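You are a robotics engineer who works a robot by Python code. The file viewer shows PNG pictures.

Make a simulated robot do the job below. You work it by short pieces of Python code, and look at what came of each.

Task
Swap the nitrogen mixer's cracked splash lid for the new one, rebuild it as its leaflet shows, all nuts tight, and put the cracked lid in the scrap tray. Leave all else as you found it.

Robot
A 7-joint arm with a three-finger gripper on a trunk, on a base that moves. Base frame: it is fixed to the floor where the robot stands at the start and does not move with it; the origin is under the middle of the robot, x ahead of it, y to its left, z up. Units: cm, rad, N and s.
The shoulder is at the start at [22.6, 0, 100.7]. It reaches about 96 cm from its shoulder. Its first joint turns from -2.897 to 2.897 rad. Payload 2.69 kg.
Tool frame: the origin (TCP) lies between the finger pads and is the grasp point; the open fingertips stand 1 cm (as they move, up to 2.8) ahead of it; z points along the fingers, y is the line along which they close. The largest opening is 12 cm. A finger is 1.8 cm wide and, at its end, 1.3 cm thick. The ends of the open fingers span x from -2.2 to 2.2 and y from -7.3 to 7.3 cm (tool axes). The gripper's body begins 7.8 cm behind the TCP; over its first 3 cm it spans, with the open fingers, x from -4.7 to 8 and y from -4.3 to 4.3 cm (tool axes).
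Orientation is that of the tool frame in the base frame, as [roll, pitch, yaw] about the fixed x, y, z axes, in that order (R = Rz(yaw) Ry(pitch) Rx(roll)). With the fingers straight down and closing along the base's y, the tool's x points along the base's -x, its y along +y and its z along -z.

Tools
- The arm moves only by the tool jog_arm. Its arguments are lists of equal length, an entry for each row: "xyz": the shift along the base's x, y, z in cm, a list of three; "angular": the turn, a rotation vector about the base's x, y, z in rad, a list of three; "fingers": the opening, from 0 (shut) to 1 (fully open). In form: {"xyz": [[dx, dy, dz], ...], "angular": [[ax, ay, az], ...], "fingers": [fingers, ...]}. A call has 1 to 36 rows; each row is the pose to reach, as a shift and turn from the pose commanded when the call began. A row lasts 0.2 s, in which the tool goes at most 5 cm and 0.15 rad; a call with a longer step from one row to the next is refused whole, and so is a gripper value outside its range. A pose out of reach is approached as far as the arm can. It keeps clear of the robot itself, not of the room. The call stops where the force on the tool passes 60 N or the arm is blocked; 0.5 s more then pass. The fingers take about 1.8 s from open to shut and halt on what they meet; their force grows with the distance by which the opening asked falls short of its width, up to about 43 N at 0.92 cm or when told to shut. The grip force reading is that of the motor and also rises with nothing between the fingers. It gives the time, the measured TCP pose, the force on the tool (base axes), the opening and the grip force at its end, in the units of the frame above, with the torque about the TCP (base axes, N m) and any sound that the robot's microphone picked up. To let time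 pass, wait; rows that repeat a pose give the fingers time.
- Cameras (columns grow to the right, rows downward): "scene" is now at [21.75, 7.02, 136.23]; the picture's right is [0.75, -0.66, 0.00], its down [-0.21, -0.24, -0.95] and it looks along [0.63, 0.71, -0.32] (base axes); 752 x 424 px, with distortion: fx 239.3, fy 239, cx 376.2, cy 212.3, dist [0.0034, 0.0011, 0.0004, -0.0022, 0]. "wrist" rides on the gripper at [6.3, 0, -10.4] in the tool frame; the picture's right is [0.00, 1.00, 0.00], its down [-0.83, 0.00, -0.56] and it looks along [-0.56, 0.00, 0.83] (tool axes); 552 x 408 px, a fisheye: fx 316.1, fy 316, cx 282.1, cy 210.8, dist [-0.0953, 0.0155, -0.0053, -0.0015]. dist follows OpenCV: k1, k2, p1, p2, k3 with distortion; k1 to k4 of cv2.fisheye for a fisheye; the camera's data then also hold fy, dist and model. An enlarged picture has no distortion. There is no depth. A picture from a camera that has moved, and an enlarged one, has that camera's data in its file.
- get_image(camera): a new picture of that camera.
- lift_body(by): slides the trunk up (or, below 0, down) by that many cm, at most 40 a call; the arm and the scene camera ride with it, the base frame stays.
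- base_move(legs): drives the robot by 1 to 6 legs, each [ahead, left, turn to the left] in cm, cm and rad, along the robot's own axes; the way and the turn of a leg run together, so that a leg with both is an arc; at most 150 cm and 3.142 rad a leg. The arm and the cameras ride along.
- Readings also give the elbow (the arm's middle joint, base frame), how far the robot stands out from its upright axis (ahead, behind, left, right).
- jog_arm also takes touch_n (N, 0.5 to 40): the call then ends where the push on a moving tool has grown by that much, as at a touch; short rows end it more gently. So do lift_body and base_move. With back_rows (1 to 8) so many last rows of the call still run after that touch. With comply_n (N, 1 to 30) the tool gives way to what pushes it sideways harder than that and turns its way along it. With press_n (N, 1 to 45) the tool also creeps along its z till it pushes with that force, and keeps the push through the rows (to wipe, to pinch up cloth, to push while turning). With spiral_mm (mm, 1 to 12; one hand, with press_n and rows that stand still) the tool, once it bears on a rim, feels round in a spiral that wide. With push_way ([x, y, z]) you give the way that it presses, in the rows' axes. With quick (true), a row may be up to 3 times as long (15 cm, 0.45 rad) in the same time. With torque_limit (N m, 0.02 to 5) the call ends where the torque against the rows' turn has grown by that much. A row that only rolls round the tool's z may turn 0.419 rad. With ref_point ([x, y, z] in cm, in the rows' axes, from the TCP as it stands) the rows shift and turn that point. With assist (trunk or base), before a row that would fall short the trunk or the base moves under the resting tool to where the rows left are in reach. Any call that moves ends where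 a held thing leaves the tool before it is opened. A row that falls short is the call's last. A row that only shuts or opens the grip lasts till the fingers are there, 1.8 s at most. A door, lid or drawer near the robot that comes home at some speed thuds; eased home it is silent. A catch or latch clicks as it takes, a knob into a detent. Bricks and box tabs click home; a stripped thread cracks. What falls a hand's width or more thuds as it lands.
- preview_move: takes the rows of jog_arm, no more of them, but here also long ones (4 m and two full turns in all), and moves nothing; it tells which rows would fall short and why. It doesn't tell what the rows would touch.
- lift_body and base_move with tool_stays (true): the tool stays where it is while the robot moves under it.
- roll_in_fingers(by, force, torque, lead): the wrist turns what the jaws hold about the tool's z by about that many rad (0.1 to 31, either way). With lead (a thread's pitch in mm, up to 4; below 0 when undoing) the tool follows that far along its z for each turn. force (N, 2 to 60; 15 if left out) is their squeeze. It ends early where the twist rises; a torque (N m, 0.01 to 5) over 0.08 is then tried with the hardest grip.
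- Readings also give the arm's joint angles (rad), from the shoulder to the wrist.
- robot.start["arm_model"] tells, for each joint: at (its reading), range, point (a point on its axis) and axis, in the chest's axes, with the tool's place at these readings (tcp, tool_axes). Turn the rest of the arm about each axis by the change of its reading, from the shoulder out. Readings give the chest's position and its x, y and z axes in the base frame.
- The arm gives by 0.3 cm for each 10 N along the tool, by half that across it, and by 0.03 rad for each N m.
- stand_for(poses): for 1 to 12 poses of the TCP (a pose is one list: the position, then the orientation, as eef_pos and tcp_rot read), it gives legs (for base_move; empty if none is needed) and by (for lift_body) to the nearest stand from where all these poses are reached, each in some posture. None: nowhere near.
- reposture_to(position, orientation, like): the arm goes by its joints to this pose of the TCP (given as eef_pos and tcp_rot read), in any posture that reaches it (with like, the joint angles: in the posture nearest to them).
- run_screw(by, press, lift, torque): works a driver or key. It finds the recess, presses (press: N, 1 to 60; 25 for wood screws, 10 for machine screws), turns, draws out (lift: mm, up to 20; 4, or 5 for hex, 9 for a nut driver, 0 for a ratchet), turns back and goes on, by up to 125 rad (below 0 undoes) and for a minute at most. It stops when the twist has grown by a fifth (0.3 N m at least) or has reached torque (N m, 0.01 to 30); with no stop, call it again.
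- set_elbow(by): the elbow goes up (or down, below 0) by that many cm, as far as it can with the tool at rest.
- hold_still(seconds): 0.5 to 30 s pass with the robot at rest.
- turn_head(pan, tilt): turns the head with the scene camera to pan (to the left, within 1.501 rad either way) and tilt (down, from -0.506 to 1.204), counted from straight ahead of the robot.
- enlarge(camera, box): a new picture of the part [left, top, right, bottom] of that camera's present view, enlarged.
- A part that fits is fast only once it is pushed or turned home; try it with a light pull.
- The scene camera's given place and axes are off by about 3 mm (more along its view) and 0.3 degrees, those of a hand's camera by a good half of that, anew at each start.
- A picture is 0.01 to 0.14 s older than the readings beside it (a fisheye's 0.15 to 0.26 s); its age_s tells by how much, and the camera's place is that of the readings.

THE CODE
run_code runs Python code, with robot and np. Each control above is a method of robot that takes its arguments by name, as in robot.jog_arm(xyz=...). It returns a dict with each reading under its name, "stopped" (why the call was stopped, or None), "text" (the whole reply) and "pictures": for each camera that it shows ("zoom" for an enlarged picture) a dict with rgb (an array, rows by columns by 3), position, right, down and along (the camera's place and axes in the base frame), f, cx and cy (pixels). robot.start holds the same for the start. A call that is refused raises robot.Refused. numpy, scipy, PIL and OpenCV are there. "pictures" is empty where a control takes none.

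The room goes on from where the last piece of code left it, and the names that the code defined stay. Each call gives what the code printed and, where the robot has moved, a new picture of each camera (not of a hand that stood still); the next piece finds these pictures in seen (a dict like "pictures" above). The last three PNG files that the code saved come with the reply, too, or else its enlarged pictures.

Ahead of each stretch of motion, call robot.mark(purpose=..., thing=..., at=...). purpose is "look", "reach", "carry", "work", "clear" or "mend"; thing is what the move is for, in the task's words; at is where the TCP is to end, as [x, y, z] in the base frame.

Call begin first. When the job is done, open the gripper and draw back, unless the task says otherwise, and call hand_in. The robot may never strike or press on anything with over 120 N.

Request:
begin()

```text
The code runs in /workdir/runs/start0.
time: 0.0
eef_pos: [41.38, -25.32, 100.1]
tcp_rot: [-3.141, 0.0, -3.141]
wrist_force: [-0.3, -0.2, -0.3]
torque: [0.04, -0.01, 0.01]
width: 11.99
gripper_force: 0.0
joint angles: [-0.133, 1.677, 0.918, 2.199, 1.061, 2.011, 0.923]
elbow: [58.21, 2.07, 106.73]
trunk travel left (down, up): [-58.4, 2.9]
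robot x, y, heading: [0.5, 0.25, -0.005]
stands out: [65.4, 30.6, 30.6, 33.5]
chest position: [12.7, 0.02, 100.76]
chest axes: [[1.0, 0.0, 0.0], [0.0, 1.0, 0.0], [0.0, 0.0, 1.0]]
head pan, tilt: [0.852, 0.321]
at 0 s; pictures: scene, wrist
```

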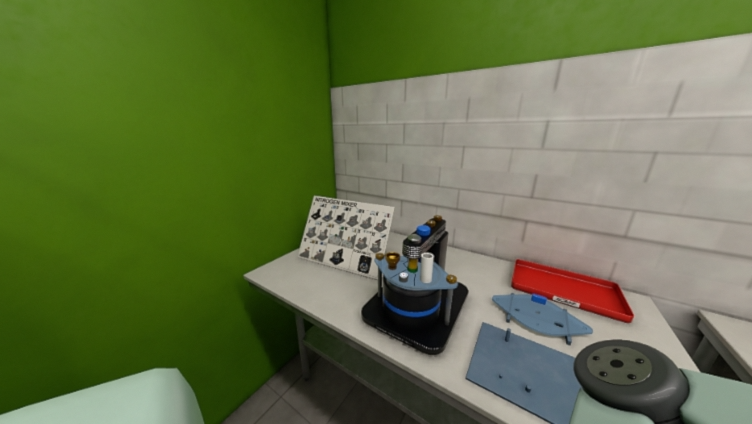

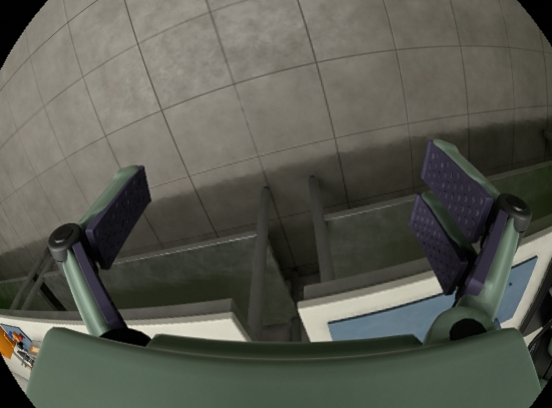

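```python
import numpy as np, cv2
from PIL import Image
print(robot.start.keys())
print({k:v for k,v in robot.start.items() if k not in ('pictures','text')})
p=robot.start['pictures']['scene']; print({k:v for k,v in p.items() if k!='rgb'})
a=robot.enlarge(camera='scene',box=[290,185,410,285])
print({k:v for k,v in a['pictures']['zoom'].items() if k!='rgb'}, a['pictures']['zoom']['rgb'].shape)
b=robot.enlarge(camera='scene',box=[345,205,485,365])
c=robot.enlarge(camera='scene',box=[455,250,655,424])
```

```text
dict_keys(['stopped', 'text', 'time', 'eef_pos', 'tcp_rot', 'wrist_force', 'torque', 'width', 'gripper_force', 'joint angles', 'elbow', 'trunk travel left (down, up)', 'robot x, y, heading', 'stands out', 'chest position', 'chest axes', 'head pan, tilt', 'pictures', 'arm_model'])
{'stopped': None, 'time': 0.0, 'eef_pos': [41.38, -25.32, 100.1], 'tcp_rot': [-3.141, 0.0, -3.141], 'wrist_force': [-0.3, -0.2, -0.3], 'torque': [0.04, -0.01, 0.01], 'width': 11.99, 'gripper_force': 0.0, 'joint angles': [-0.133, 1.677, 0.918, 2.199, 1.061, 2.011, 0.923], 'elbow': [58.21, 2.07, 106.73], 'trunk travel left (down, up)': [-58.4, 2.9], 'robot x, y, heading': [0.5, 0.25, -0.005], 'stands out': [65.4, 30.6, 30.6, 33.5], 'chest position': [12.7, 0.02, 100.76], 'chest axes': [[1.0, 0.0, 0.0], [0.0, 1.0, 0.0], [0.0, 0.0, 1.0]], 'head pan, tilt': [0.852, 0.321], 'arm_model': {'at': [-0.13282, 1.67726, 0.91822, 2.19981, 1.06151, 2.00992, 0.92276], 'range': [[-2.86234, 2.86234], [-1.15192, 2.16421], [-2.56563, 2.56563], [0.03491, 2.56563], [-2.86234, 2.86234], [-2.00713, 2.00713], [-3.00197, 3.00197]], 'point': [[10.0, 0.0, 10.0], [10.0, 0.0, 0.0], [20.64, 1.42, 1.15], [45.63, 1.93, 5.96], [42.23, -7.65, 12.42], [28.85, -25.31, 22.84], [28.85, -25.31, 15.84]], 'axis': [[0.0, 0.0, -1.0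], [0.1325, -0.9912, 0.0], [0.9856, 0.1317, 0.1063], [0.1642, -0.5907, -0.79], [-0.5465, -0.7212, 0.4256], [0.797, -0.604, 0.0001], [-0.0002, -0.0004, -1.0]], 'slides': [False, False, False, False, False, False, False], 'tcp': [28.84, -25.32, -0.7], 'tool_axes': [[-1.0, 0.0004, 0.0002], [0.0004, 1.0, -0.0004], [-0.0002, -0.0004, -1.0]]}}
{'position': array([ 21.75,   7.02, 136.23]), 'right': array([ 0.7524, -0.6588,  0.    ]), 'down': array([-0.2077, -0.2372, -0.949 ]), 'along': array([ 0.6252,  0.714 , -0.3153]), 'f': 239.3, 'cx': 376.2, 'cy': 212.3, 'fy': 239.0, 'dist': array([ 0.0034,  0.0011,  0.0004, -0.0022,  0.    ]), 'model': 'radial', 'age_s': 0.043}
{'position': array([ 21.75,   7.02, 136.23]), 'right': array([ 0.7524, -0.6588,  0.    ]), 'down': array([-0.2077, -0.2372, -0.949 ]), 'along': array([ 0.6252,  0.714 , -0.3153]), 'f': 1005.8, 'cx': 485.4, 'cy': 114.7, 'age_s': 0.043} (421, 752, 3)
at 0 s; pictures: 002_zoom.png, 003_zoom.png, 004_zoom.png
```

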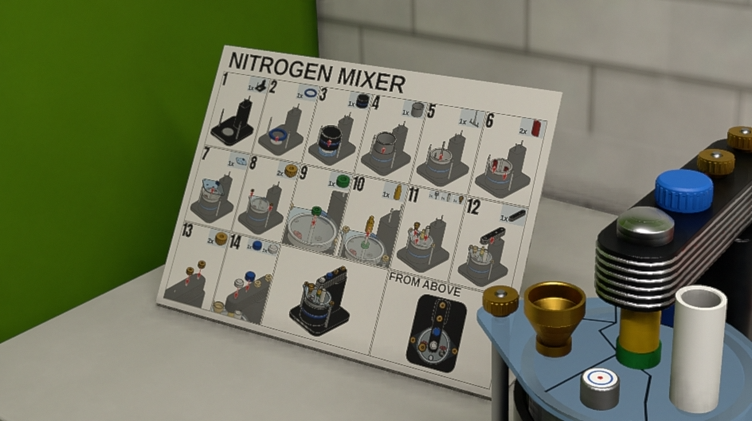

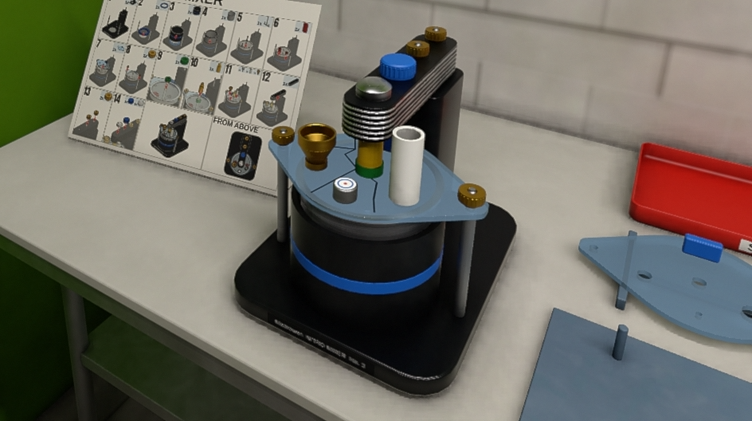

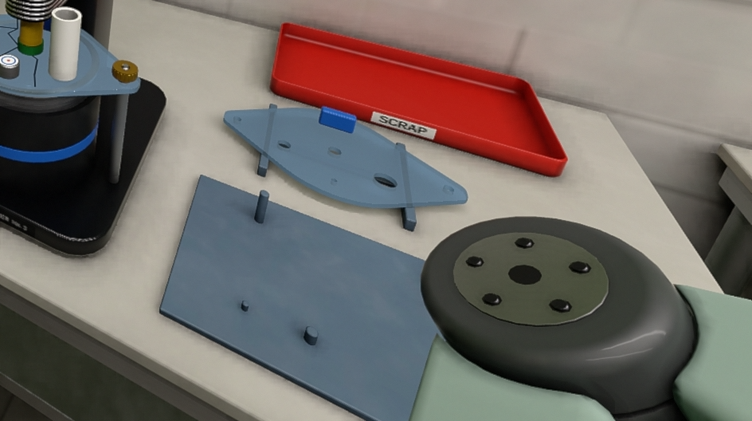

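```python
def zoom(cam,box,name=None):
    r=robot.enlarge(camera=cam,box=list(map(float,box)))
    p=r['pictures']['zoom']
    if name: Image.fromarray(p['rgb']).save(name)
    return p
z1=zoom('scene',[303,198,353,244],'a.png')
z2=zoom('scene',[343,203,397,257],'b.png')
z3=zoom('scene',[295,235,385,280],'c.png')
```

```text
at 0 s; pictures: a.png, b.png, c.png
```

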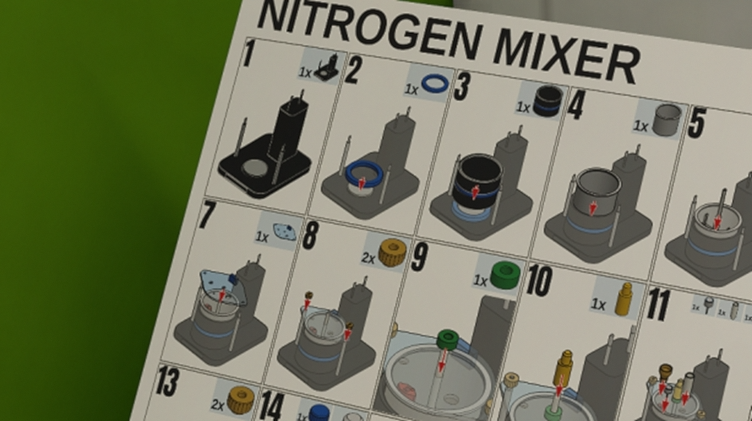

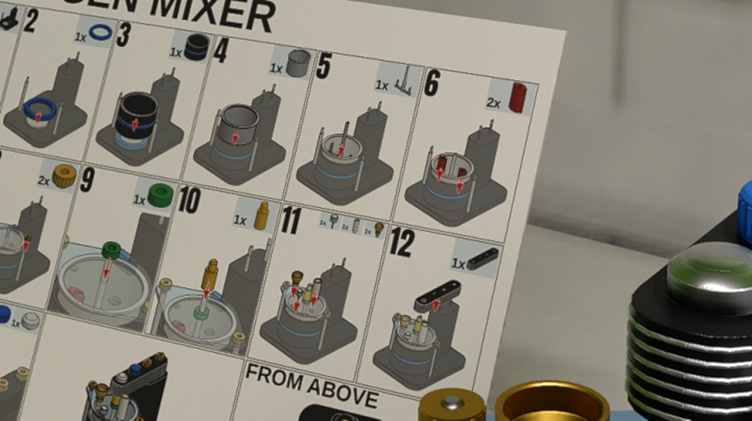

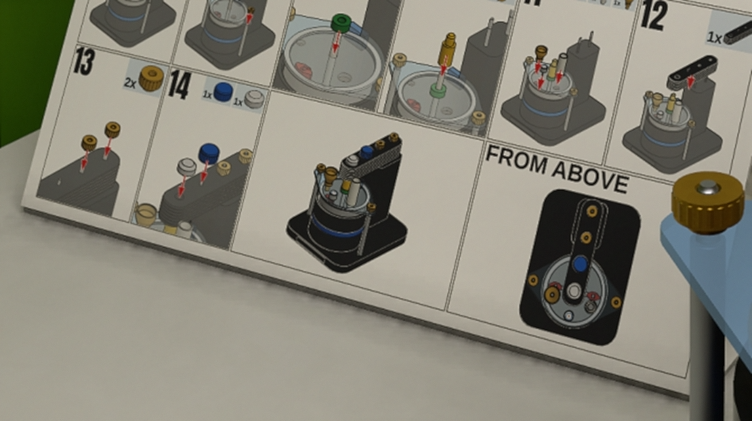

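```python
z1=zoom('scene',[370,210,470,300],'a.png')
z2=zoom('scene',[372,240,464,292],'b.png')
z3=zoom('scene',[397,212,467,262],'c.png')
print(z1['f'],z2['f'],z3['f'])
```

```text
1116.3 1930.7 2008.3
at 0 s; pictures: a.png, b.png, c.png
```

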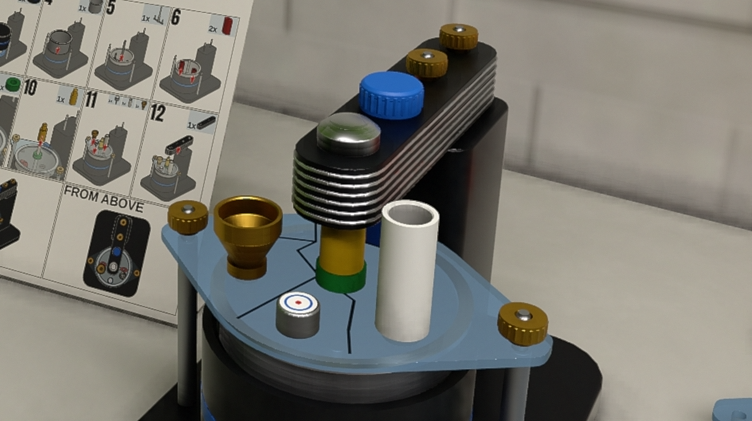

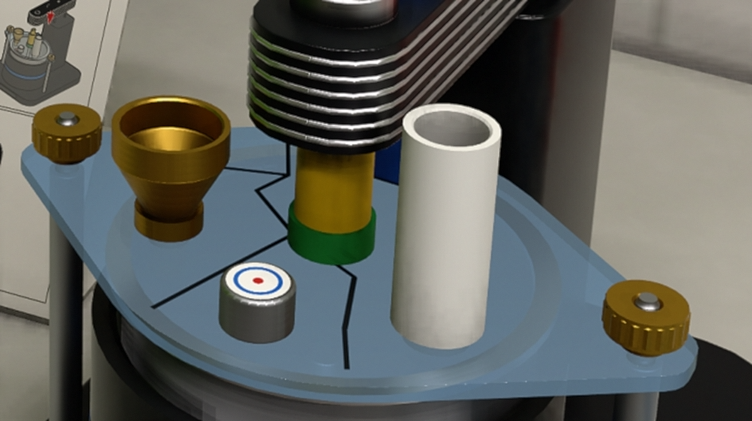

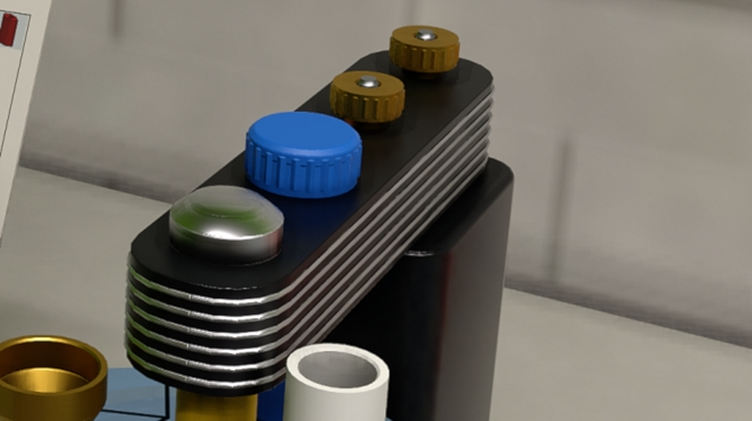

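```python
z1=zoom('scene',[300,238,336,262],'a.png')
z2=zoom('scene',[350,229,390,255],'b.png')
z3=zoom('scene',[325,245,377,277],'c.png')
print(z1['f'],z2['f'],z3['f'])
```

```text
3785.3 3785.3 3138.6
at 0 s; pictures: a.png, b.png, c.png
```

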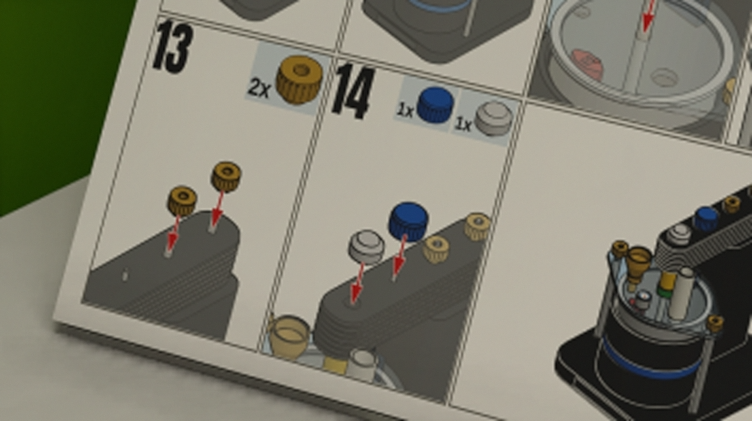

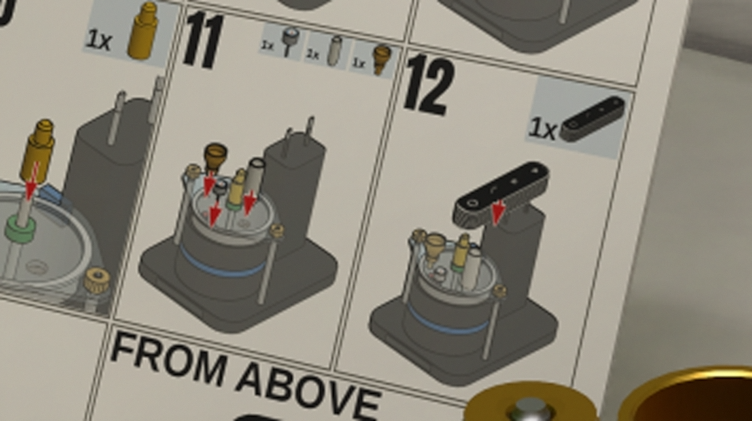

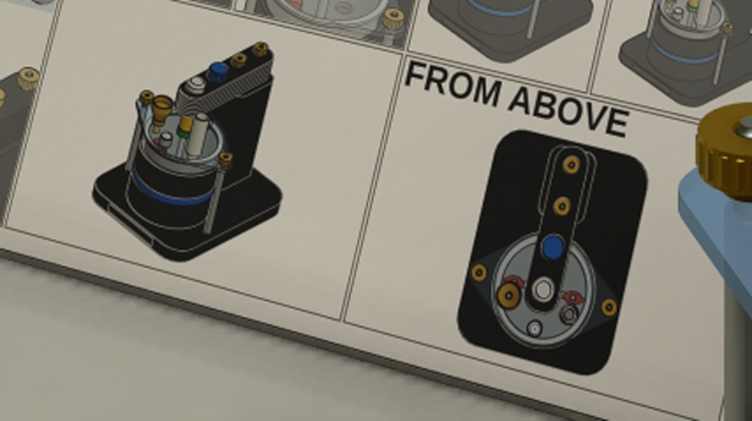

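```python
def ray(p,u,v):
    fx=p['f']; fy=p.get('fy',fx)
    K=np.array([[fx,0,p['cx']],[0,fy,p['cy']],[0,0,1.]])
    if 'dist' in p and p.get('dist') is not None:
        pt=np.array([[[u,v]]],float)
        if 'fish' in str(p.get('model')):
            x,y=cv2.fisheye.undistortPoints(pt,K,np.array(p['dist'],float))[0,0]
        else:
            x,y=cv2.undistortPoints(pt,K,np.array(p['dist'],float))[0,0]
    else:
        x=(u-p['cx'])/fx; y=(v-p['cy'])/fy
    d=np.array(p['along'])+x*np.array(p['right'])+y*np.array(p['down'])
    return np.array(p['position'],float), d/np.linalg.norm(d)
def onz(p,u,v,z):
    o,d=ray(p,u,v); return o+d*(z-o[2])/d[2]
def tri(*obs):
    A=np.zeros((3,3));b=np.zeros(3);R=[]
    for p,u,v in obs:
        o,d=ray(p,u,v);M=np.eye(3)-np.outer(d,d);A+=M;b+=M@o;R.append((o,M))
    X=np.linalg.solve(A,b)
    return X,[round(float(np.linalg.norm(M@(X-o))),2) for o,M in R]
def proj(p,X):
    X=np.atleast_2d(np.array(X,float))-np.array(p['position'])
    C=np.stack([X@np.array(p['right']),X@np.array(p['down']),X@np.array(p['along'])],1)
    fx=p['f']; fy=p.get('fy',fx)
    K=np.array([[fx,0,p['cx']],[0,fy,p['cy']],[0,0,1.]])
    if 'dist' in p and p.get('dist') is not None:
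        if 'fish' in str(p.get('model')):
            return cv2.fisheye.projectPoints(C[:,None,:],np.zeros(3),np.zeros(3),K,np.array(p['dist'],float))[0][:,0]
        return cv2.projectPoints(C,np.zeros(3),np.zeros(3),K,np.array(p['dist'],float))[0][:,0]
    return np.stack([fx*C[:,0]/C[:,2]+p['cx'],fy*C[:,1]/C[:,2]+p['cy']],1)
np.set_printoptions(precision=2,suppress=True,linewidth=160)
S0=robot.start['pictures']['scene'];W0=robot.start['pictures']['wrist']
print({k:v for k,v in W0.items() if k!='rgb'})
w1=zoom('wrist',[290,230,552,360],'a.png')
s1=zoom('scene',[455,250,655,424],'b.png')
s2=zoom('scene',[560,260,752,424],'c.png')
```

```text
{'position': array([ 35.15, -25.26, 110.38]), 'right': array([-0.,  1., -0.]), 'down': array([0.83, 0.  , 0.56]), 'along': array([ 0.56,  0.  , -0.83]), 'f': 316.1, 'cx': 282.1, 'cy': 210.8, 'fy': 316.0, 'dist': array([-0.1 ,  0.02, -0.01, -0.  ]), 'model': 'fisheye', 'age_s': 0.241}
at 0 s; pictures: a.png, b.png, c.png
```

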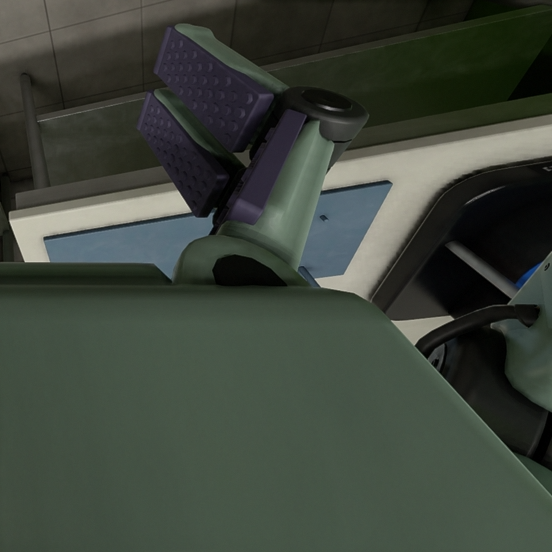

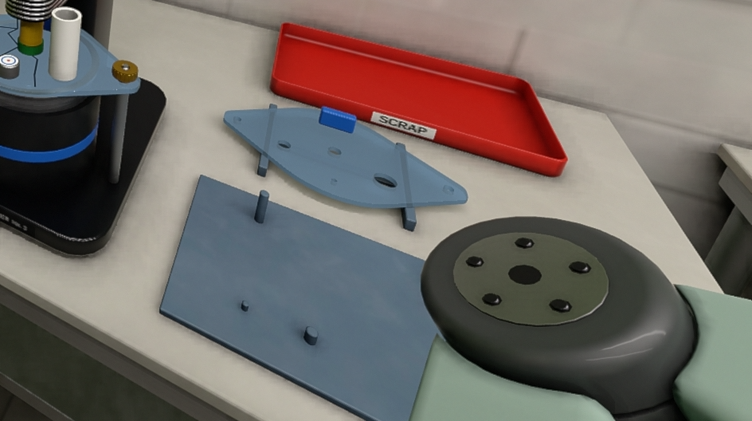

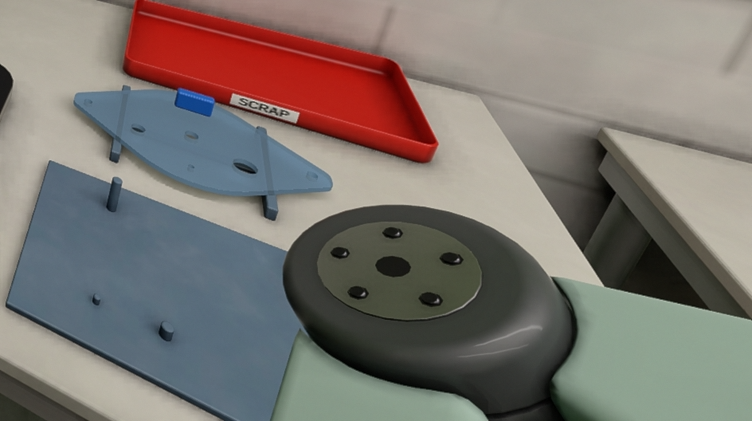

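```python
print({k:v for k,v in w1.items() if k!='rgb'});print({k:v for k,v in s1.items() if k!='rgb'})
print(tri((w1,391.5,181),(s1,160,311)))
print(tri((w1,343,275),(s1,201,176)))
print(tri((w1,324,218),(s1,245,304)))
```

```text
{'position': array([ 35.15, -25.26, 110.38]), 'right': array([-0.,  1., -0.]), 'down': array([0.83, 0.  , 0.56]), 'along': array([ 0.56,  0.  , -0.83]), 'f': 336.2, 'cx': -8.6, 'cy': 110.6, 'age_s': 0.241}
{'position': array([ 21.75,   7.02, 136.23]), 'right': array([ 0.75, -0.66,  0.  ]), 'down': array([-0.21, -0.24, -0.95]), 'along': array([ 0.63,  0.71, -0.32]), 'f': 579.7, 'cx': -57.7, 'cy': -91.1, 'age_s': 0.043}
(array([65.33, 24.27, 80.62]), [0.03, 0.03])
(array([85.53, 29.89, 80.83]), [0.05, 0.05])
(array([71.7 , 18.94, 81.23]), [0.11, 0.11])
at 0 s; pictures: none, as the robot has not moved
```

```python
T=80.2
for n,(u,v) in dict(tabFL=(243,276),tabF2=(522,423),tabBR=(650,296),tabR=(697,371),baseFL=(362,316),baseFR=(441,355),baseBR=(469,290),leafL=(298,257),leafR=(377,279)).items():
    print(n,onz(S0,u,v,T))
print('mat',onz(w1,44,238,80.7),'table corner',onz(w1,9,211,T),onz(w1,552,118,T))
for n,(u,v,z) in dict(trayFL=(271,91,T),trayFR=(560,176,T),trayBL=(283,23,T+3),trayBR=(525,80,T+3),lidL=(238,119,T+2),lidR=(449,189,T+2),lidC=(335,152,T+2),peg1=(260,221,80.7),peg2=(245,309,80.7),peg3=(311,342,80.7)).items():
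    print(n,onz(s1,u,v,z))
```

```text
tabFL [ 36.93 107.38  80.2 ]
tabF2 [65.73 12.09 80.2 ]
tabBR [144.33  -3.63  80.2 ]
tabR [110.77 -12.17  80.2 ]
baseFL [59.62 57.15 80.2 ]
baseFR [66.61 32.05 80.2 ]
baseBR [98.09 41.23 80.2 ]
leafL [ 60.59 107.66  80.2 ]
leafR [76.81 69.38 80.2 ]
mat [ 76.67 -17.68  80.7 ] table corner [ 71.54 -22.79  80.2 ] [56.04 36.11 80.2 ]
trayFL [111.87  31.31  80.2 ]
trayFR [120.86  -0.22  80.2 ]
trayBL [130.17  36.61  83.2 ]
trayBR [139.33   5.4   83.2 ]
lidL [98.27 30.95 82.2 ]
lidR [104.31   8.66  82.2 ]
lidC [101.12  19.76  82.2 ]
peg1 [83.97 22.16 80.7 ]
peg2 [71.81 18.83 80.7 ]
peg3 [73.17 13.4  80.7 ]
at 0 s; pictures: none, as the robot has not moved
```

```python
A={}
A['mix']=zoom('scene',[345,205,485,365])
A['lid']=zoom('scene',[372,240,464,292])
A['arm']=zoom('scene',[397,212,467,262])
A['new']=zoom('scene',[488,285,598,348],'a.png')
A['mat']=zoom('scene',[462,318,590,410],'b.png')
A['base']=zoom('scene',[358,280,472,358],'c.png')
A['tray']=zoom('scene',[505,255,640,325])
th=np.radians(14.74)
ea=np.array([np.cos(th),np.sin(th),0]);eb=np.array([-np.sin(th),np.cos(th),0]);ez=np.array([0,0,1.])
def ab(X): X=np.array(X,float); return np.array([X@ea,X@eb,X[2]])
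def xy(a,b,z): return a*ea+b*eb+z*ez
def onvert(p,u,v,XY):
    o,d=ray(p,u,v); t=((XY[:2]-o[:2])@d[:2])/(d[:2]@d[:2]); return o+t*d
pr=onz(A['mix'],461,313,82.2);pl=onz(A['mix'],282,238,82.2)
print(ab(pr),ab(pl))
print('nutR',ab(onvert(A['lid'],647,299,pr)),'nutL',ab(onvert(A['lid'],67,118,pl)))
c=(pr+pl)/2
print('dome',ab(onvert(A['arm'],226,200,c)))
r=robot.preview_move(xyz=[[10,0,0]],angular=[[0,0,0]],fingers=[1]);print(r)
```

```text
[82.02 15.65 82.2 ] [81.66 39.68 82.2 ]
nutR [81.94 15.98 98.32] nutL [81.7  39.62 98.22]
dome [ 81.78  27.8  107.88]
{'stopped': None, 'text': 'every row is in reach', 'every row is in reach': '', 'pictures': {}}
at 0 s; pictures: scene, wrist, a.png, b.png, c.png
```

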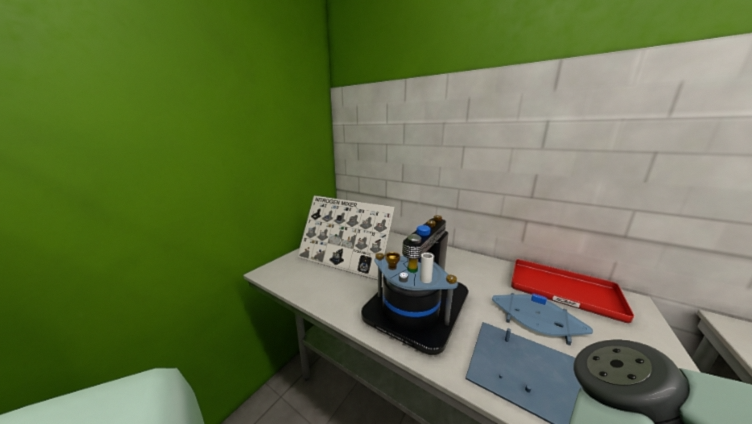

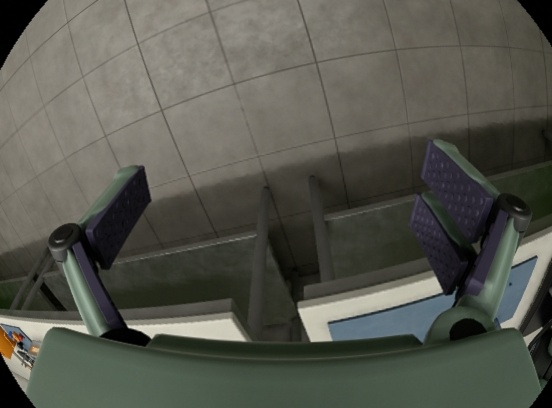

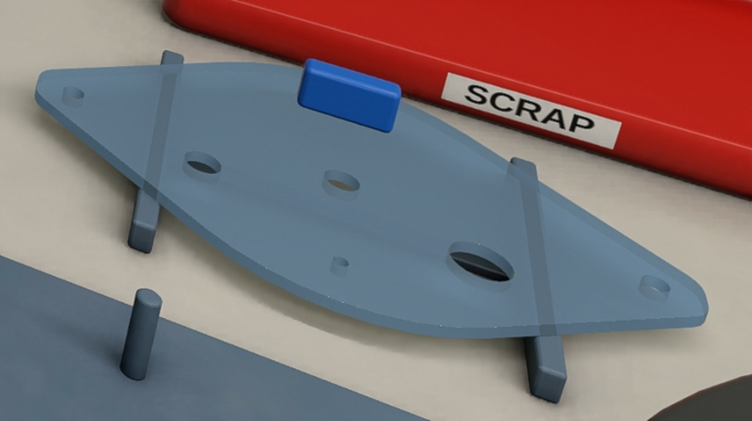

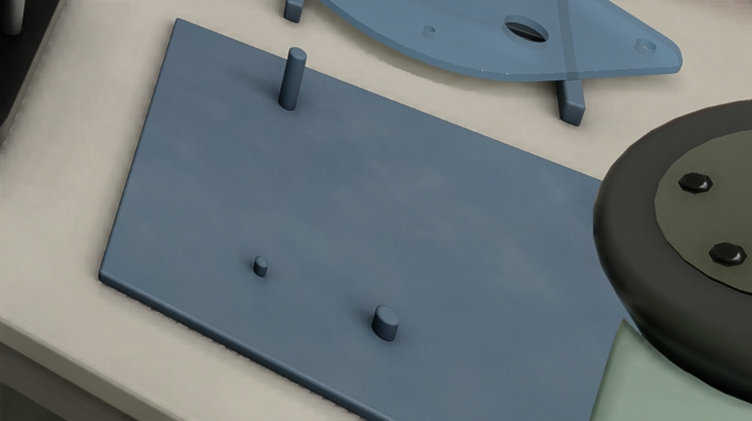

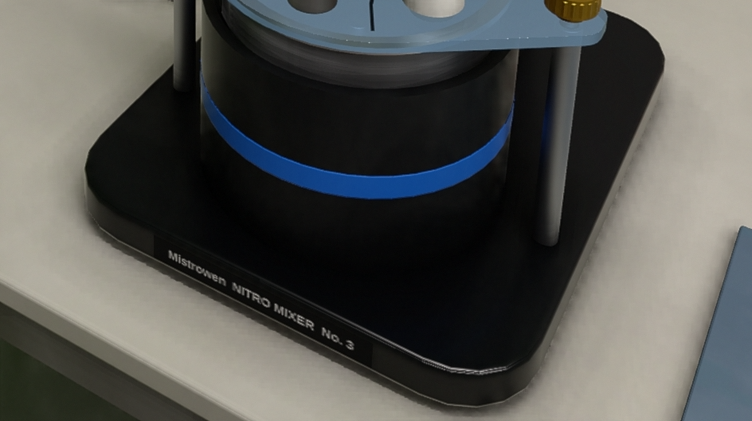

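```python
from scipy.spatial.transform import Rotation as Rot
from scipy.optimize import least_squares
AM=robot.start['arm_model']
q0=np.array(AM['at']);RNG=np.array(AM['range']);PT=np.array(AM['point']);AX=np.array(AM['axis']);AX/=np.linalg.norm(AX,axis=1)[:,None]
def fk(q):
    R=np.eye(3);t=np.zeros(3);pts=[]
    for i in range(7):
        pts.append(R@PT[i]+t)
        Ri=Rot.from_rotvec(AX[i]*(q[i]-q0[i])).as_matrix()
        t=R@(PT[i]-Ri@PT[i])+t;R=R@Ri
    return R@np.array(AM['tcp'])+t,R@np.array(AM['tool_axes']).T,np.array(pts)
def Rdown(psi):
    # fingers down; psi = turn about z from the start attitude (camera side -x, closing along y)
    return Rot.from_euler('z',psi).as_matrix()@np.diag([-1,1,-1.])
def ik(P,R,qi,q3=None):
    def f(q):
        p,Rr,_=fk(q)
        e=[*(p-P),*(30*Rot.from_matrix(Rr@R.T).as_rotvec())]
        e+=list(0.01*(q-qi))
        if q3 is not None: e.append(0.3*(q[2]-q3))
        return e
    s=least_squares(f,np.clip(qi,RNG[:,0]+1e-3,RNG[:,1]-1e-3),bounds=(RNG[:,0],RNG[:,1]))
    p,Rr,pts=fk(s.x)
    return s.x,np.linalg.norm(p-P)+30*np.linalg.norm(Rot.from_matrix(Rr@R.T).as_rotvec()),pts
qR=np.array([0.3,1.9,-0.918,2.0,-1.06,1.9,-0.9])
for (ba,bb) in [(31,12),(32,16)]:
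  ch=np.array([ba+12.6,bb,103.6]);print('stand',ba,bb)
  for n,P,psi in [('dome',(81.8,27.7,107),0),('domeUp',(81.8,27.7,115),0),('nutB',(100,27.7,107.5),0),('nutBup',(100,27.7,114),0),('nutR',(81.8,16,97.5),0),('nutL',(81.8,39.5,97.5),0),('tab',(88,27.7,97.5),1.57),('peg2',(74.2,0,82),0),('peg3',(74.2,-5.6,82),0),('peg1',(86.8,0,84),0),('mat',(80,-20,82),0),('newtab',(109,-6.6,83.5),1.57),('tray',(119,-13,83),-1.57)]:
    q,e,pts=ik(np.array(P)-ch,Rdown(psi),qR,q3=-1.0)
    print(n,round(e,2),q,'elbow',pts[3]+ch)
```

```text
stand 31 12
dome 0.0 [ 0.74  2.02 -1.    2.1  -0.88  1.78 -1.57] elbow [ 78.99  -7.06 120.94]
domeUp 0.0 [ 0.76  2.16 -0.92  1.9  -0.76  1.87 -1.66] elbow [ 76.38  -5.6  125.51]
nutB 0.0 [ 0.49  1.85 -1.12  1.56 -1.27  2.01 -1.94] elbow [ 85.36  -1.15 114.88]
nutBup 0.0 [ 0.48  2.04 -1.17  1.4  -1.14  2.01 -2.02] elbow [ 83.11   0.34 120.98]
nutR 0.0 [ 1.01  1.62 -1.    2.38 -1.1   1.91 -1.68] elbow [ 75.09 -16.84 107.46]
nutL 0.0 [ 0.2   1.56 -1.07  2.06 -1.33  2.01 -1.23] elbow [ 89.52   7.99 105.06]
tab 3.07 [ 0.54  1.56 -1.06  2.15 -1.29  2.01 -3.  ] elbow [ 86.03  -3.98 105.01]
peg2 3.64 [ 1.76  1.2  -1.37  2.57 -1.56  2.01 -2.36] elbow [ 50.81 -21.82  91.06]
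peg3 0.05 [ 1.93  1.18 -1.37  2.57 -1.63  2.01 -2.56] elbow [ 44.94 -20.6   90.51]
peg1 0.0 [ 1.43  1.23 -1.28  2.31 -1.64  2.01 -2.32] elbow [ 61.84 -21.45  92.56]
mat 0.0 [ 1.87  1.18 -1.28  2.11 -1.78  2.01 -3.  ] elbow [ 46.92 -21.24  90.98]
newtab 28.39 [ 0.86  2.16 -2.57  1.93 -2.28  0.24 -3.  ] elbow [ 75.67 -10.56 121.28]
tray 0.0 [ 0.66  1.42 -1.    0.7  -2.12  1.8  -1.64] elbow [ 83.83  -7.57 100.12]
stand 32 16
dome 0.0 [ 1.01  2.16 -0.98  2.16 -0.76  1.64 -1.77] elbow [ 72.32  -6.82 125.38]
domeUp 0.0 [ 0.92  2.16 -0.86  1.97 -0.71  1.86 -1.74] elbow [ 73.94  -5.17 125.66]
nutB 0.0 [ 0.6   1.84 -1.09  1.64 -1.24  2.01 -1.96] elbow [ 84.66  -0.73 114.78]
nutBup 0.0 [ 0.6   2.03 -1.13  1.48 -1.11  2.01 -2.05] elbow [ 82.5    0.79 120.89]
nutR 0.0 [ 1.2   1.67 -1.    2.41 -1.06  1.86 -1.82] elbow [ 70.31 -16.13 109.06]
nutL 0.0 [ 0.3   1.56 -1.05  2.17 -1.27  2.01 -1.21] elbow [ 89.9    8.17 104.88]
tab 4.17 [ 0.65  1.56 -1.03  2.23 -1.25  2.01 -3.  ] elbow [ 85.1   -3.4  104.94]
peg2 2.03 [ 1.91  1.19 -1.37  2.57 -1.59  2.01 -2.52] elbow [ 46.61 -16.89  90.83]
peg3 0.0 [ 2.03  1.18 -1.36  2.5  -1.65  2.01 -2.72] elbow [ 42.85 -15.64  90.57]
peg1 0.0 [ 1.53  1.23 -1.28  2.29 -1.65  2.01 -2.45] elbow [ 59.32 -18.13  92.58]
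mat 2.34 [ 1.96  1.57 -1.52  2.06 -1.57  1.63 -3.  ] elbow [ 44.34 -18.69 103.59]
newtab 28.57 [ 0.96  2.16 -2.57  1.92 -2.38  0.16 -3.  ] elbow [ 74.27  -8.68 121.28]
tray 0.0 [ 0.68  1.44 -1.    0.62 -2.12  1.78 -1.73] elbow [ 84.33  -4.44 100.86]
at 0 s; pictures: none, as the robot has not moved
```

```python
ch=np.array([12.6,0,100.76])
Pt=np.array([52,-20,106.]);psi=-np.pi/2
qT,e,pts=ik(Pt-ch,Rdown(psi),np.array([1.5,1.9,-1.0,2.0,-1.0,1.8,-1.0]),q3=-1.05)
print(qT,e,pts[3]+ch)
for s in np.linspace(0,1,9):
    p,R,pts=fk(q0+(qT-q0)*s);print(round(s,2),p+ch,'elbow',pts[3]+ch,'wrist',pts[5]+ch,R[:,2])
print(robot.stand_for(poses=[[*xy(81.8,27.7,114),*Rot.from_matrix(Rdown(th-np.pi/2)).as_euler('xyz')],[*xy(119,-12,83),*Rot.from_matrix(Rdown(th+np.pi/2)).as_euler('xyz')],[*xy(74.2,0,82),*Rot.from_matrix(Rdown(th-np.pi/2)).as_euler('xyz')],[*xy(100,27.7,114),*Rot.from_matrix(Rdown(th-np.pi/2)).as_euler('xyz')]])['text'])
```

```text
[ 1.79  2.07 -1.05  1.97 -0.9   1.79 -1.18] 6.2658581571278666e-06 [ 18.97 -30.75 119.46]
0.0 [ 41.44 -25.32 100.06] elbow [ 58.23   1.93 106.72] wrist [ 41.45 -25.31 123.6 ] [-0. -0. -1.]
0.12 [ 30.73 -25.22 107.67] elbow [ 57.31  -5.95 109.06] wrist [ 34.27 -23.33 130.87] [-0.15 -0.08 -0.99]
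0.25 [ 22.25 -19.4  114.15] elbow [ 54.64 -13.15 111.2 ] wrist [ 29.34 -18.16 136.56] [-0.3  -0.05 -0.95]
0.38 [ 18.91  -9.89 118.72] elbow [ 50.55 -19.36 113.13] wrist [ 28.07 -11.45 140.35] [-0.39  0.07 -0.92]
0.5 [ 22.08  -0.31 120.79] elbow [ 45.33 -24.38 114.82] wrist [ 30.84  -5.44 142.02] [-0.37  0.22 -0.9 ]
0.62 [ 30.8    5.27 120.11] elbow [ 39.31 -28.09 116.27] wrist [ 36.83  -2.34 141.56] [-0.26  0.32 -0.91]
0.75 [ 41.77   3.81 116.92] elbow [ 32.74 -30.42 117.51] wrist [ 44.08  -3.7  139.1 ] [-0.1   0.32 -0.94]
0.88 [ 50.32  -5.35 111.87] elbow [ 25.88 -31.32 118.56] wrist [ 50.01  -9.93 134.95] [ 0.01  0.19 -0.98]
1.0 [ 52. -20. 106.] elbow [ 18.97 -30.75 119.46] wrist [ 52.01 -20.   129.54] [-0. -0. -1.]
legs: [[37.5, 45.0, 0.0]]
by: 0.0
at 0 s; pictures: scene, wrist
```

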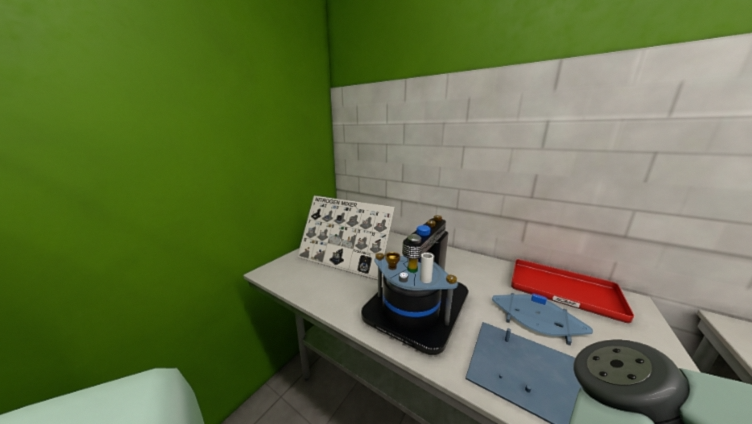

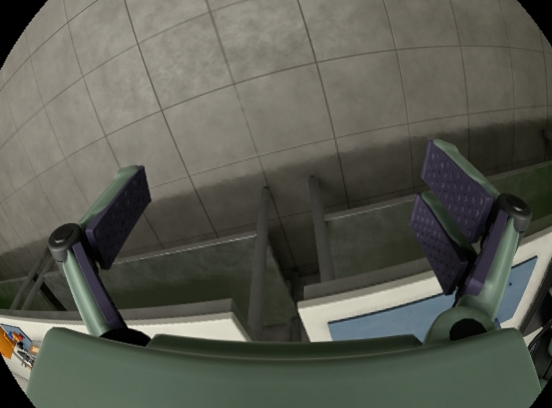

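```python
def eul(R): return [float(x) for x in Rot.from_matrix(R).as_euler('xyz')]
LOG=[]
def show(r,keys=('time','eef_pos','tcp_rot','wrist_force','torque','width','gripper_force','joint angles','elbow','stopped')):
    print(r['text'])
robot.mark(purpose='reach',thing='nitrogen mixer',at=[52,-20,106])
try:
    r=robot.reposture_to(position=[52,-20,106.],orientation=eul(Rdown(-np.pi/2)),like=[float(x) for x in qT]);show(r)
except robot.Refused as e: print('refused',e)
```

```text
refused it found no way there; nothing moved
at 0 s; pictures: scene, wrist
```

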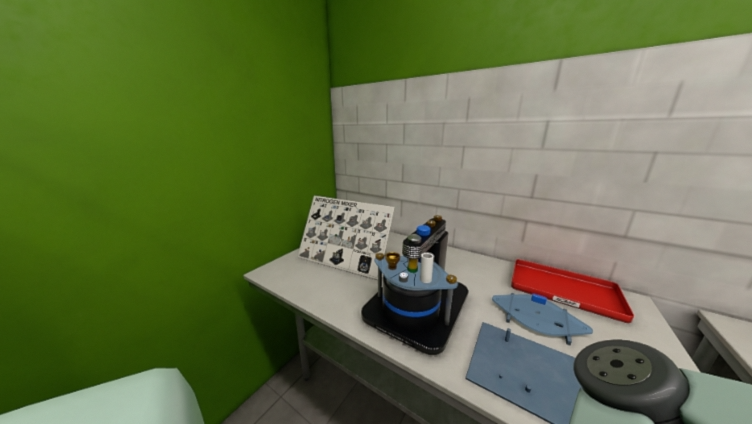

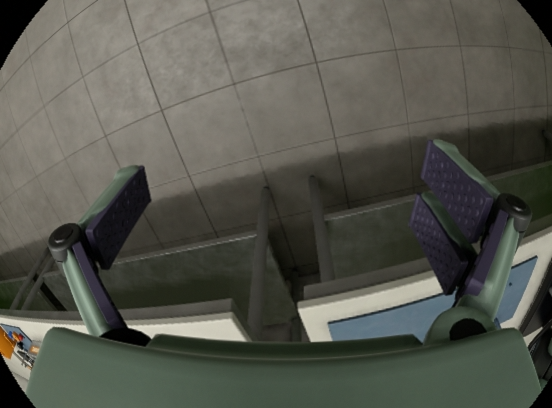

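```python
def segd(p,a,b):
    t=np.clip((p-a)@(b-a)/((b-a)@(b-a)),0,1);return np.linalg.norm(p-a-t*(b-a))
P0=np.array(robot.start['eef_pos']);head=np.array([15.6,0,136.])
res=[]
for x in (60,68,76,82):
  for y in (-30,-20,-10):
    for z in (96,102,108):
      for q3 in (-0.7,-1.1):
        Pt=np.array([x,y,z*1.])
        q,e,pts=ik(Pt-ch,Rdown(-np.pi/2),np.array([1.2,1.9,-1.0,1.5,-1.0,1.8,-1.0]),q3=q3)
        if e>0.05: continue
        dev=0;hd=99;zmin=999
        for s in np.linspace(0,1,15):
            p,R,pp=fk(q0+(q-q0)*s);dev=max(dev,segd(p+ch,P0,Pt));hd=min(hd,segd(head,p+ch,pp[5]+ch));zmin=min(zmin,p[2]+ch[2])
        res.append((round(dev,1),round(hd,1),Pt,q,pts[3]+ch))
res.sort(key=lambda t:t[0])
for t in res[:25]: print(*t)
```

```text
32.4 19.7 [ 60. -10.  96.] [ 1.24  1.6  -1.05  2.06 -1.28  2.01 -0.68] [ 37.19 -32.99 103.43]
33.0 18.2 [ 60. -10. 102.] [ 1.24  1.75 -1.    1.96 -1.16  2.01 -0.71] [ 36.74 -32.25 109.04]
33.5 19.7 [ 60. -20.  96.] [ 1.42  1.6  -1.08  1.94 -1.35  2.01 -0.98] [ 31.21 -35.02 103.61]
33.7 16.1 [ 60. -10. 108.] [ 1.26  1.91 -0.98  1.83 -1.04  2.01 -0.77] [ 35.61 -30.74 114.7 ]
33.8 18.4 [ 60. -10.  96.] [ 1.28  1.67 -1.1   2.06 -1.25  1.93 -0.7 ] [ 35.92 -33.25 105.84]
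33.9 19.2 [ 60. -20.  96.] [ 1.43  1.63 -1.1   1.94 -1.33  1.98 -0.99] [ 30.82 -35.05 104.35]
34.1 19.6 [ 60. -30.  96.] [ 1.51  1.61 -1.12  1.75 -1.44  2.01 -1.29] [ 27.88 -35.65 103.89]
34.1 19.6 [ 60. -30.  96.] [ 1.51  1.61 -1.12  1.75 -1.44  2.01 -1.29] [ 27.88 -35.65 103.89]
35.1 18.0 [ 60. -20. 102.] [ 1.42  1.76 -1.05  1.84 -1.22  2.01 -1.01] [ 30.99 -34.16 109.22]
35.8 20.0 [ 68. -10.  96.] [ 1.08  1.61 -1.11  1.81 -1.41  2.01 -0.8 ] [ 42.39 -30.13 103.82]
35.8 20.0 [ 68. -10.  96.] [ 1.08  1.61 -1.11  1.81 -1.41  2.01 -0.8 ] [ 42.39 -30.13 103.82]
36.1 17.8 [ 60. -30. 102.] [ 1.51  1.77 -1.1   1.65 -1.31  2.01 -1.32] [ 27.93 -34.7  109.5 ]
36.1 17.8 [ 60. -30. 102.] [ 1.51  1.77 -1.1   1.65 -1.31  2.01 -1.32] [ 27.93 -34.7  109.5 ]
36.2 15.2 [ 60. -10. 102.] [ 1.33  1.91 -1.1   1.96 -1.06  1.85 -0.79] [ 33.49 -31.8  114.13]
36.5 16.6 [ 60. -20. 102.] [ 1.46  1.83 -1.1   1.84 -1.17  1.93 -1.05] [ 29.63 -33.8  111.56]
36.6 16.2 [ 60. -20. 108.] [ 1.43  1.92 -1.04  1.72 -1.1   2.01 -1.08] [ 30.38 -32.39 114.88]
36.7 19.9 [ 68. -20.  96.] [ 1.22  1.62 -1.12  1.69 -1.46  2.01 -1.07] [ 37.89 -32.63 103.98]
36.7 19.9 [ 68. -20.  96.] [ 1.22  1.62 -1.12  1.69 -1.46  2.01 -1.07] [ 37.89 -32.63 103.98]
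36.7 18.3 [ 68. -10. 102.] [ 1.08  1.77 -1.09  1.71 -1.29  2.01 -0.83] [ 41.99 -29.29 109.43]
37.0 18.1 [ 68. -10. 102.] [ 1.08  1.78 -1.1   1.71 -1.28  1.99 -0.83] [ 41.77 -29.31 109.81]
37.5 19.6 [ 68. -30.  96.] [ 1.3   1.63 -1.14  1.5  -1.54  2.01 -1.35] [ 35.43 -33.65 104.24]
37.5 19.6 [ 68. -30.  96.] [ 1.3   1.63 -1.14  1.5  -1.54  2.01 -1.35] [ 35.43 -33.65 104.24]
37.8 16.5 [ 68. -10. 108.] [ 1.08  1.93 -1.1   1.58 -1.16  2.01 -0.89] [ 41.06 -27.63 115.06]
37.8 16.4 [ 68. -10. 108.] [ 1.08  1.94 -1.1   1.58 -1.16  2.01 -0.89] [ 41.02 -27.63 115.11]
38.0 12.3 [ 60. -10. 108.] [ 1.39  2.11 -1.1   1.83 -0.91  1.82 -0.91] [ 31.19 -28.97 120.65]
at 0 s; pictures: none, as the robot has not moved
```

```python
def fkfast(q):
    R=np.eye(3);t=np.zeros(3);pts=[]
    for i in range(7):
        pts.append(R@PT[i]+t)
        k=AX[i];a=q[i]-q0[i];K=np.array([[0,-k[2],k[1]],[k[2],0,-k[0]],[-k[1],k[0],0]])
        Ri=np.eye(3)+np.sin(a)*K+(1-np.cos(a))*K@K
        t=R@(PT[i]-Ri@PT[i])+t;R=R@Ri
    return R@np.array(AM['tcp'])+t,R@np.array(AM['tool_axes']).T,np.array(pts)
fk=fkfast
def seg(qa,qb,n=9):
    o=[fk(qa+(qb-qa)*s) for s in np.linspace(0,1,n)]
    P=np.array([x[0]+ch for x in o])
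    dev=max(segd(p,P[0],P[-1]) for p in P);hd=min(segd(head,x[0]+ch,x[2][5]+ch) for x in o)
    sink=min(P[0,2],P[-1,2])-P[:,2].min()
    tilt=max(np.arccos(-x[1][2,2]) for x in o)
    return np.linalg.norm(np.diff(P,axis=0),axis=1).sum(),dev,hd,sink,tilt,P[:,2].min(),min(x[2][3][2]+ch[2] for x in o)
def cost(qm):
    c=0
    for a,b in((q0,qm),(qm,qT)):
        L,dev,hd,sink,tilt,zm,ze=seg(a,b)
        c+=L+8*np.linalg.norm(b-a)+5*max(0,dev-13)+5*max(0,28-hd)+10*max(0,sink-2)+10*tilt+5*max(0,95-zm)+2*max(0,80-ze)
    return c
from scipy.optimize import minimize
s=minimize(cost,np.array([0.7,1.1,0,1.9,0,1.95,0]),bounds=[(a+0.03,b-0.03) for a,b in RNG],method='Powell',options=dict(maxfev=1500))
qm=s.x;print(qm,s.fun);print(seg(q0,qm),seg(qm,qT))
p,R,pts=fk(qm);print(p+ch,eul(R),pts[3]+ch,pts[5]+ch)
```

```text
code13:15: RuntimeWarning: invalid value encountered in arccos
  tilt=max(np.arccos(-x[1][2,2]) for x in o)
[ 1.01  1.05 -0.15  2.42 -0.16  1.98 -0.21] 123.74120898865881
(np.float64(37.517407443685045), np.float64(11.529640315763482), np.float64(28.000000217185455), np.float64(0.0), np.float64(0.8234682166311627), np.float64(100.06), np.float64(85.998524568519)) (np.float64(34.41492634642001), np.float64(8.84581318798335), np.float64(30.958884593455558), np.float64(0.0), np.float64(0.8234682166311627), np.float64(104.9029129834116), np.float64(85.998524568519))
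[ 30.2   -3.68 104.9 ] [3.038224452349763, -0.8184842784847843, 2.2764859101988857] [ 40.57 -27.71  86.  ] [ 39.44 -18.27 120.9 ]
at 0 s; pictures: none, as the robot has not moved
```

```python
def seg(qa,qb,n=9):
    o=[fk(qa+(qb-qa)*s) for s in np.linspace(0,1,n)]
    P=np.array([x[0]+ch for x in o])
    dev=max(segd(p,P[0],P[-1]) for p in P);hd=min(segd(head,x[0]+ch,x[2][5]+ch) for x in o)
    sink=min(P[0,2],P[-1,2])-P[:,2].min()
    tilt=max(np.arccos(np.clip(-x[1][2,2],-1,1)) for x in o)
    sh=np.linalg.norm(P[:,:2]-[22.6,0],axis=1).min()
    return np.array([np.linalg.norm(np.diff(P,axis=0),axis=1).sum(),dev,hd,sink,tilt,P[:,2].min(),min(x[2][3][2]+ch[2] for x in o),sh])
def cost(qm):
    c=0
    for a,b in((q0,qm),(qm,qT)):
        L,dev,hd,sink,tilt,zm,ze,sh=seg(a,b)
        c+=L+8*np.linalg.norm(b-a)+5*max(0,dev-13)+5*max(0,28-hd)+10*max(0,sink-2)+10*tilt+5*max(0,95-zm)+2*max(0,80-ze)+5*max(0,28-sh)
    return c
best=None
for x0 in ([0.7,1.1,0,1.9,0,1.95,0],[0.8,1.3,0,1.4,0,1.95,0],[0.8,0.9,0,2.2,0,1.7,0]):
    s=minimize(cost,np.array(x0),bounds=[(a+0.03,b-0.03) for a,b in RNG],method='SLSQP',options=dict(maxiter=60))
    qm=s.x;print(qm,s.fun);print(seg(q0,qm),seg(qm,qT))
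    p,R,pts=fk(qm);print(p+ch,eul(R),pts[3]+ch,pts[5]+ch)
    if best is None or s.fun<best[0]: best=(s.fun,qm)
```

```text
[ 0.56  0.86 -0.14  1.51  0.09  1.98 -0.05] 148.08999564991825
[ 35.79  13.    38.24   0.     1.94 100.06  80.01  28.  ] [ 36.32  13.    38.47   0.     1.94 106.    80.01  28.  ]
[ 53.57 -16.76 111.76] [0.02210783264922639, -1.2032018225075383, -0.44456109348951867] [ 47.95 -15.36  80.01] [ 73.62 -25.73 103.29]
[ 0.56  0.86 -0.14  1.51  0.09  1.98 -0.05] 148.0862058302369
[ 35.78  13.    38.24   0.     1.94 100.06  80.    28.  ] [ 36.31  13.    38.47   0.     1.94 106.    80.    28.  ]
[ 53.57 -16.75 111.74] [0.016189850499012393, -1.2029908696253075, -0.437926599639318] [ 47.94 -15.35  80.  ] [ 73.62 -25.72 103.27]
[ 0.55  0.86 -0.13  1.51  0.09  1.98 -0.05] 148.24639102096796
[ 35.78  12.93  38.24   0.     1.94 100.06  80.    27.99] [ 36.4   12.97  38.46   0.     1.94 106.    80.    28.01]
[ 53.67 -16.56 111.74] [0.037104902647465354, -1.203253944068943, -0.4600415296500439] [ 48.08 -15.12  80.  ] [ 73.73 -25.52 103.29]
at 0 s; pictures: none, as the robot has not moved
```

```python
qm=best[1];p,R,pts=fk(qm)
robot.mark(purpose='reach',thing='nitrogen mixer',at=[52,-20,106])
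try:
    r=robot.reposture_to(position=[float(x) for x in p+ch],orientation=eul(R),like=[float(x) for x in qm]);show(r)
    r=robot.reposture_to(position=[52,-20,106.],orientation=eul(Rdown(-np.pi/2)),like=[float(x) for x in qT]);show(r)
except robot.Refused as e: print('refused',e)
```

```text
refused it found no way there; nothing moved
at 0 s; pictures: scene, wrist
```

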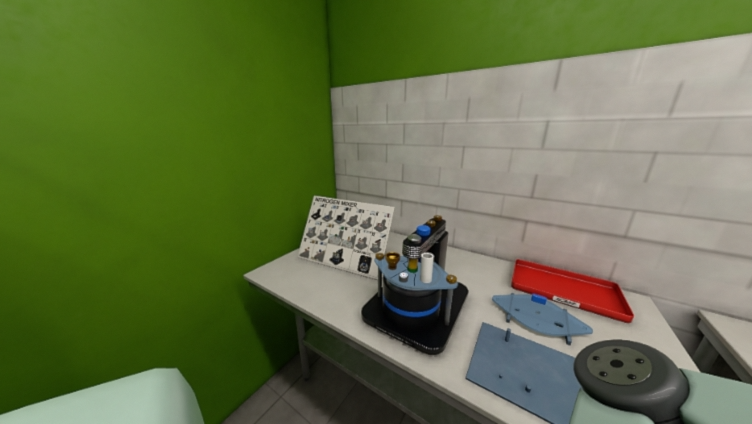

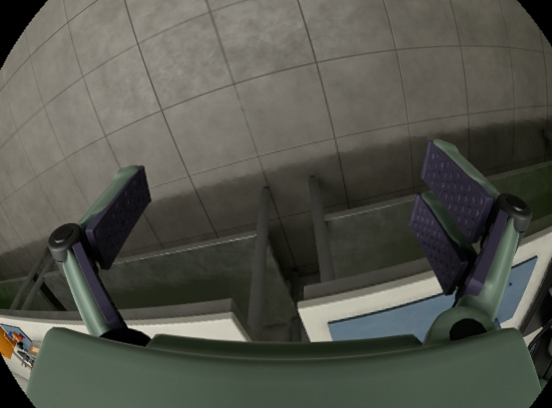

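```python
R0=Rot.from_euler('xyz',robot.start['tcp_rot']).as_matrix()
def prev(P,R,P_from=P0,R_from=R0):
    r=robot.preview_move(xyz=[[float(x) for x in np.array(P)-P_from]],angular=[[float(x) for x in Rot.from_matrix(R@R_from.T).as_rotvec()]],fingers=[1.0]);return r['text']
print(prev(p+ch,R))
print(prev([52,-20,106.],Rdown(-np.pi/2)))
print(prev([52,-20,106.],Rdown(0)))
print(prev([52,-20,116.],Rdown(0)))
print(prev([50,14,112.],Rdown(0)))
print(prev([50,14,112.],Rdown(np.pi/2)))
print(prev([43,-14,82.],Rdown(0)))
```

```text
would fall short: row 1 (row 1: joint 2, 6 at its end (1 is at the shoulder); short by 9.0 cm and 0.942 rad; another posture of the arm reaches the last pose; with assist the robot looks for a place from which the rows are in reach)
every row is in reach
every row is in reach
every row is in reach
would fall short: row 1 (row 1: the arm would meet the robot's body; short by 4.2 cm and 0.0 rad; another posture of the arm reaches the last pose; with assist the robot looks for a place from which the rows are in reach)
would fall short: row 1 (row 1: the arm would meet the robot's body; short by 4.2 cm and 0.157 rad; another posture of the arm reaches the last pose; with assist the robot looks for a place from which the rows are in reach)
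would fall short: row 1 (row 1: joint 4 at its end (1 is at the shoulder); short by 4.4 cm and 0.0 rad; the last pose is in reach with the trunk moved by -10.0 cm; with assist the robot looks for a place from which the rows are in reach)
at 0 s; pictures: scene, wrist
```

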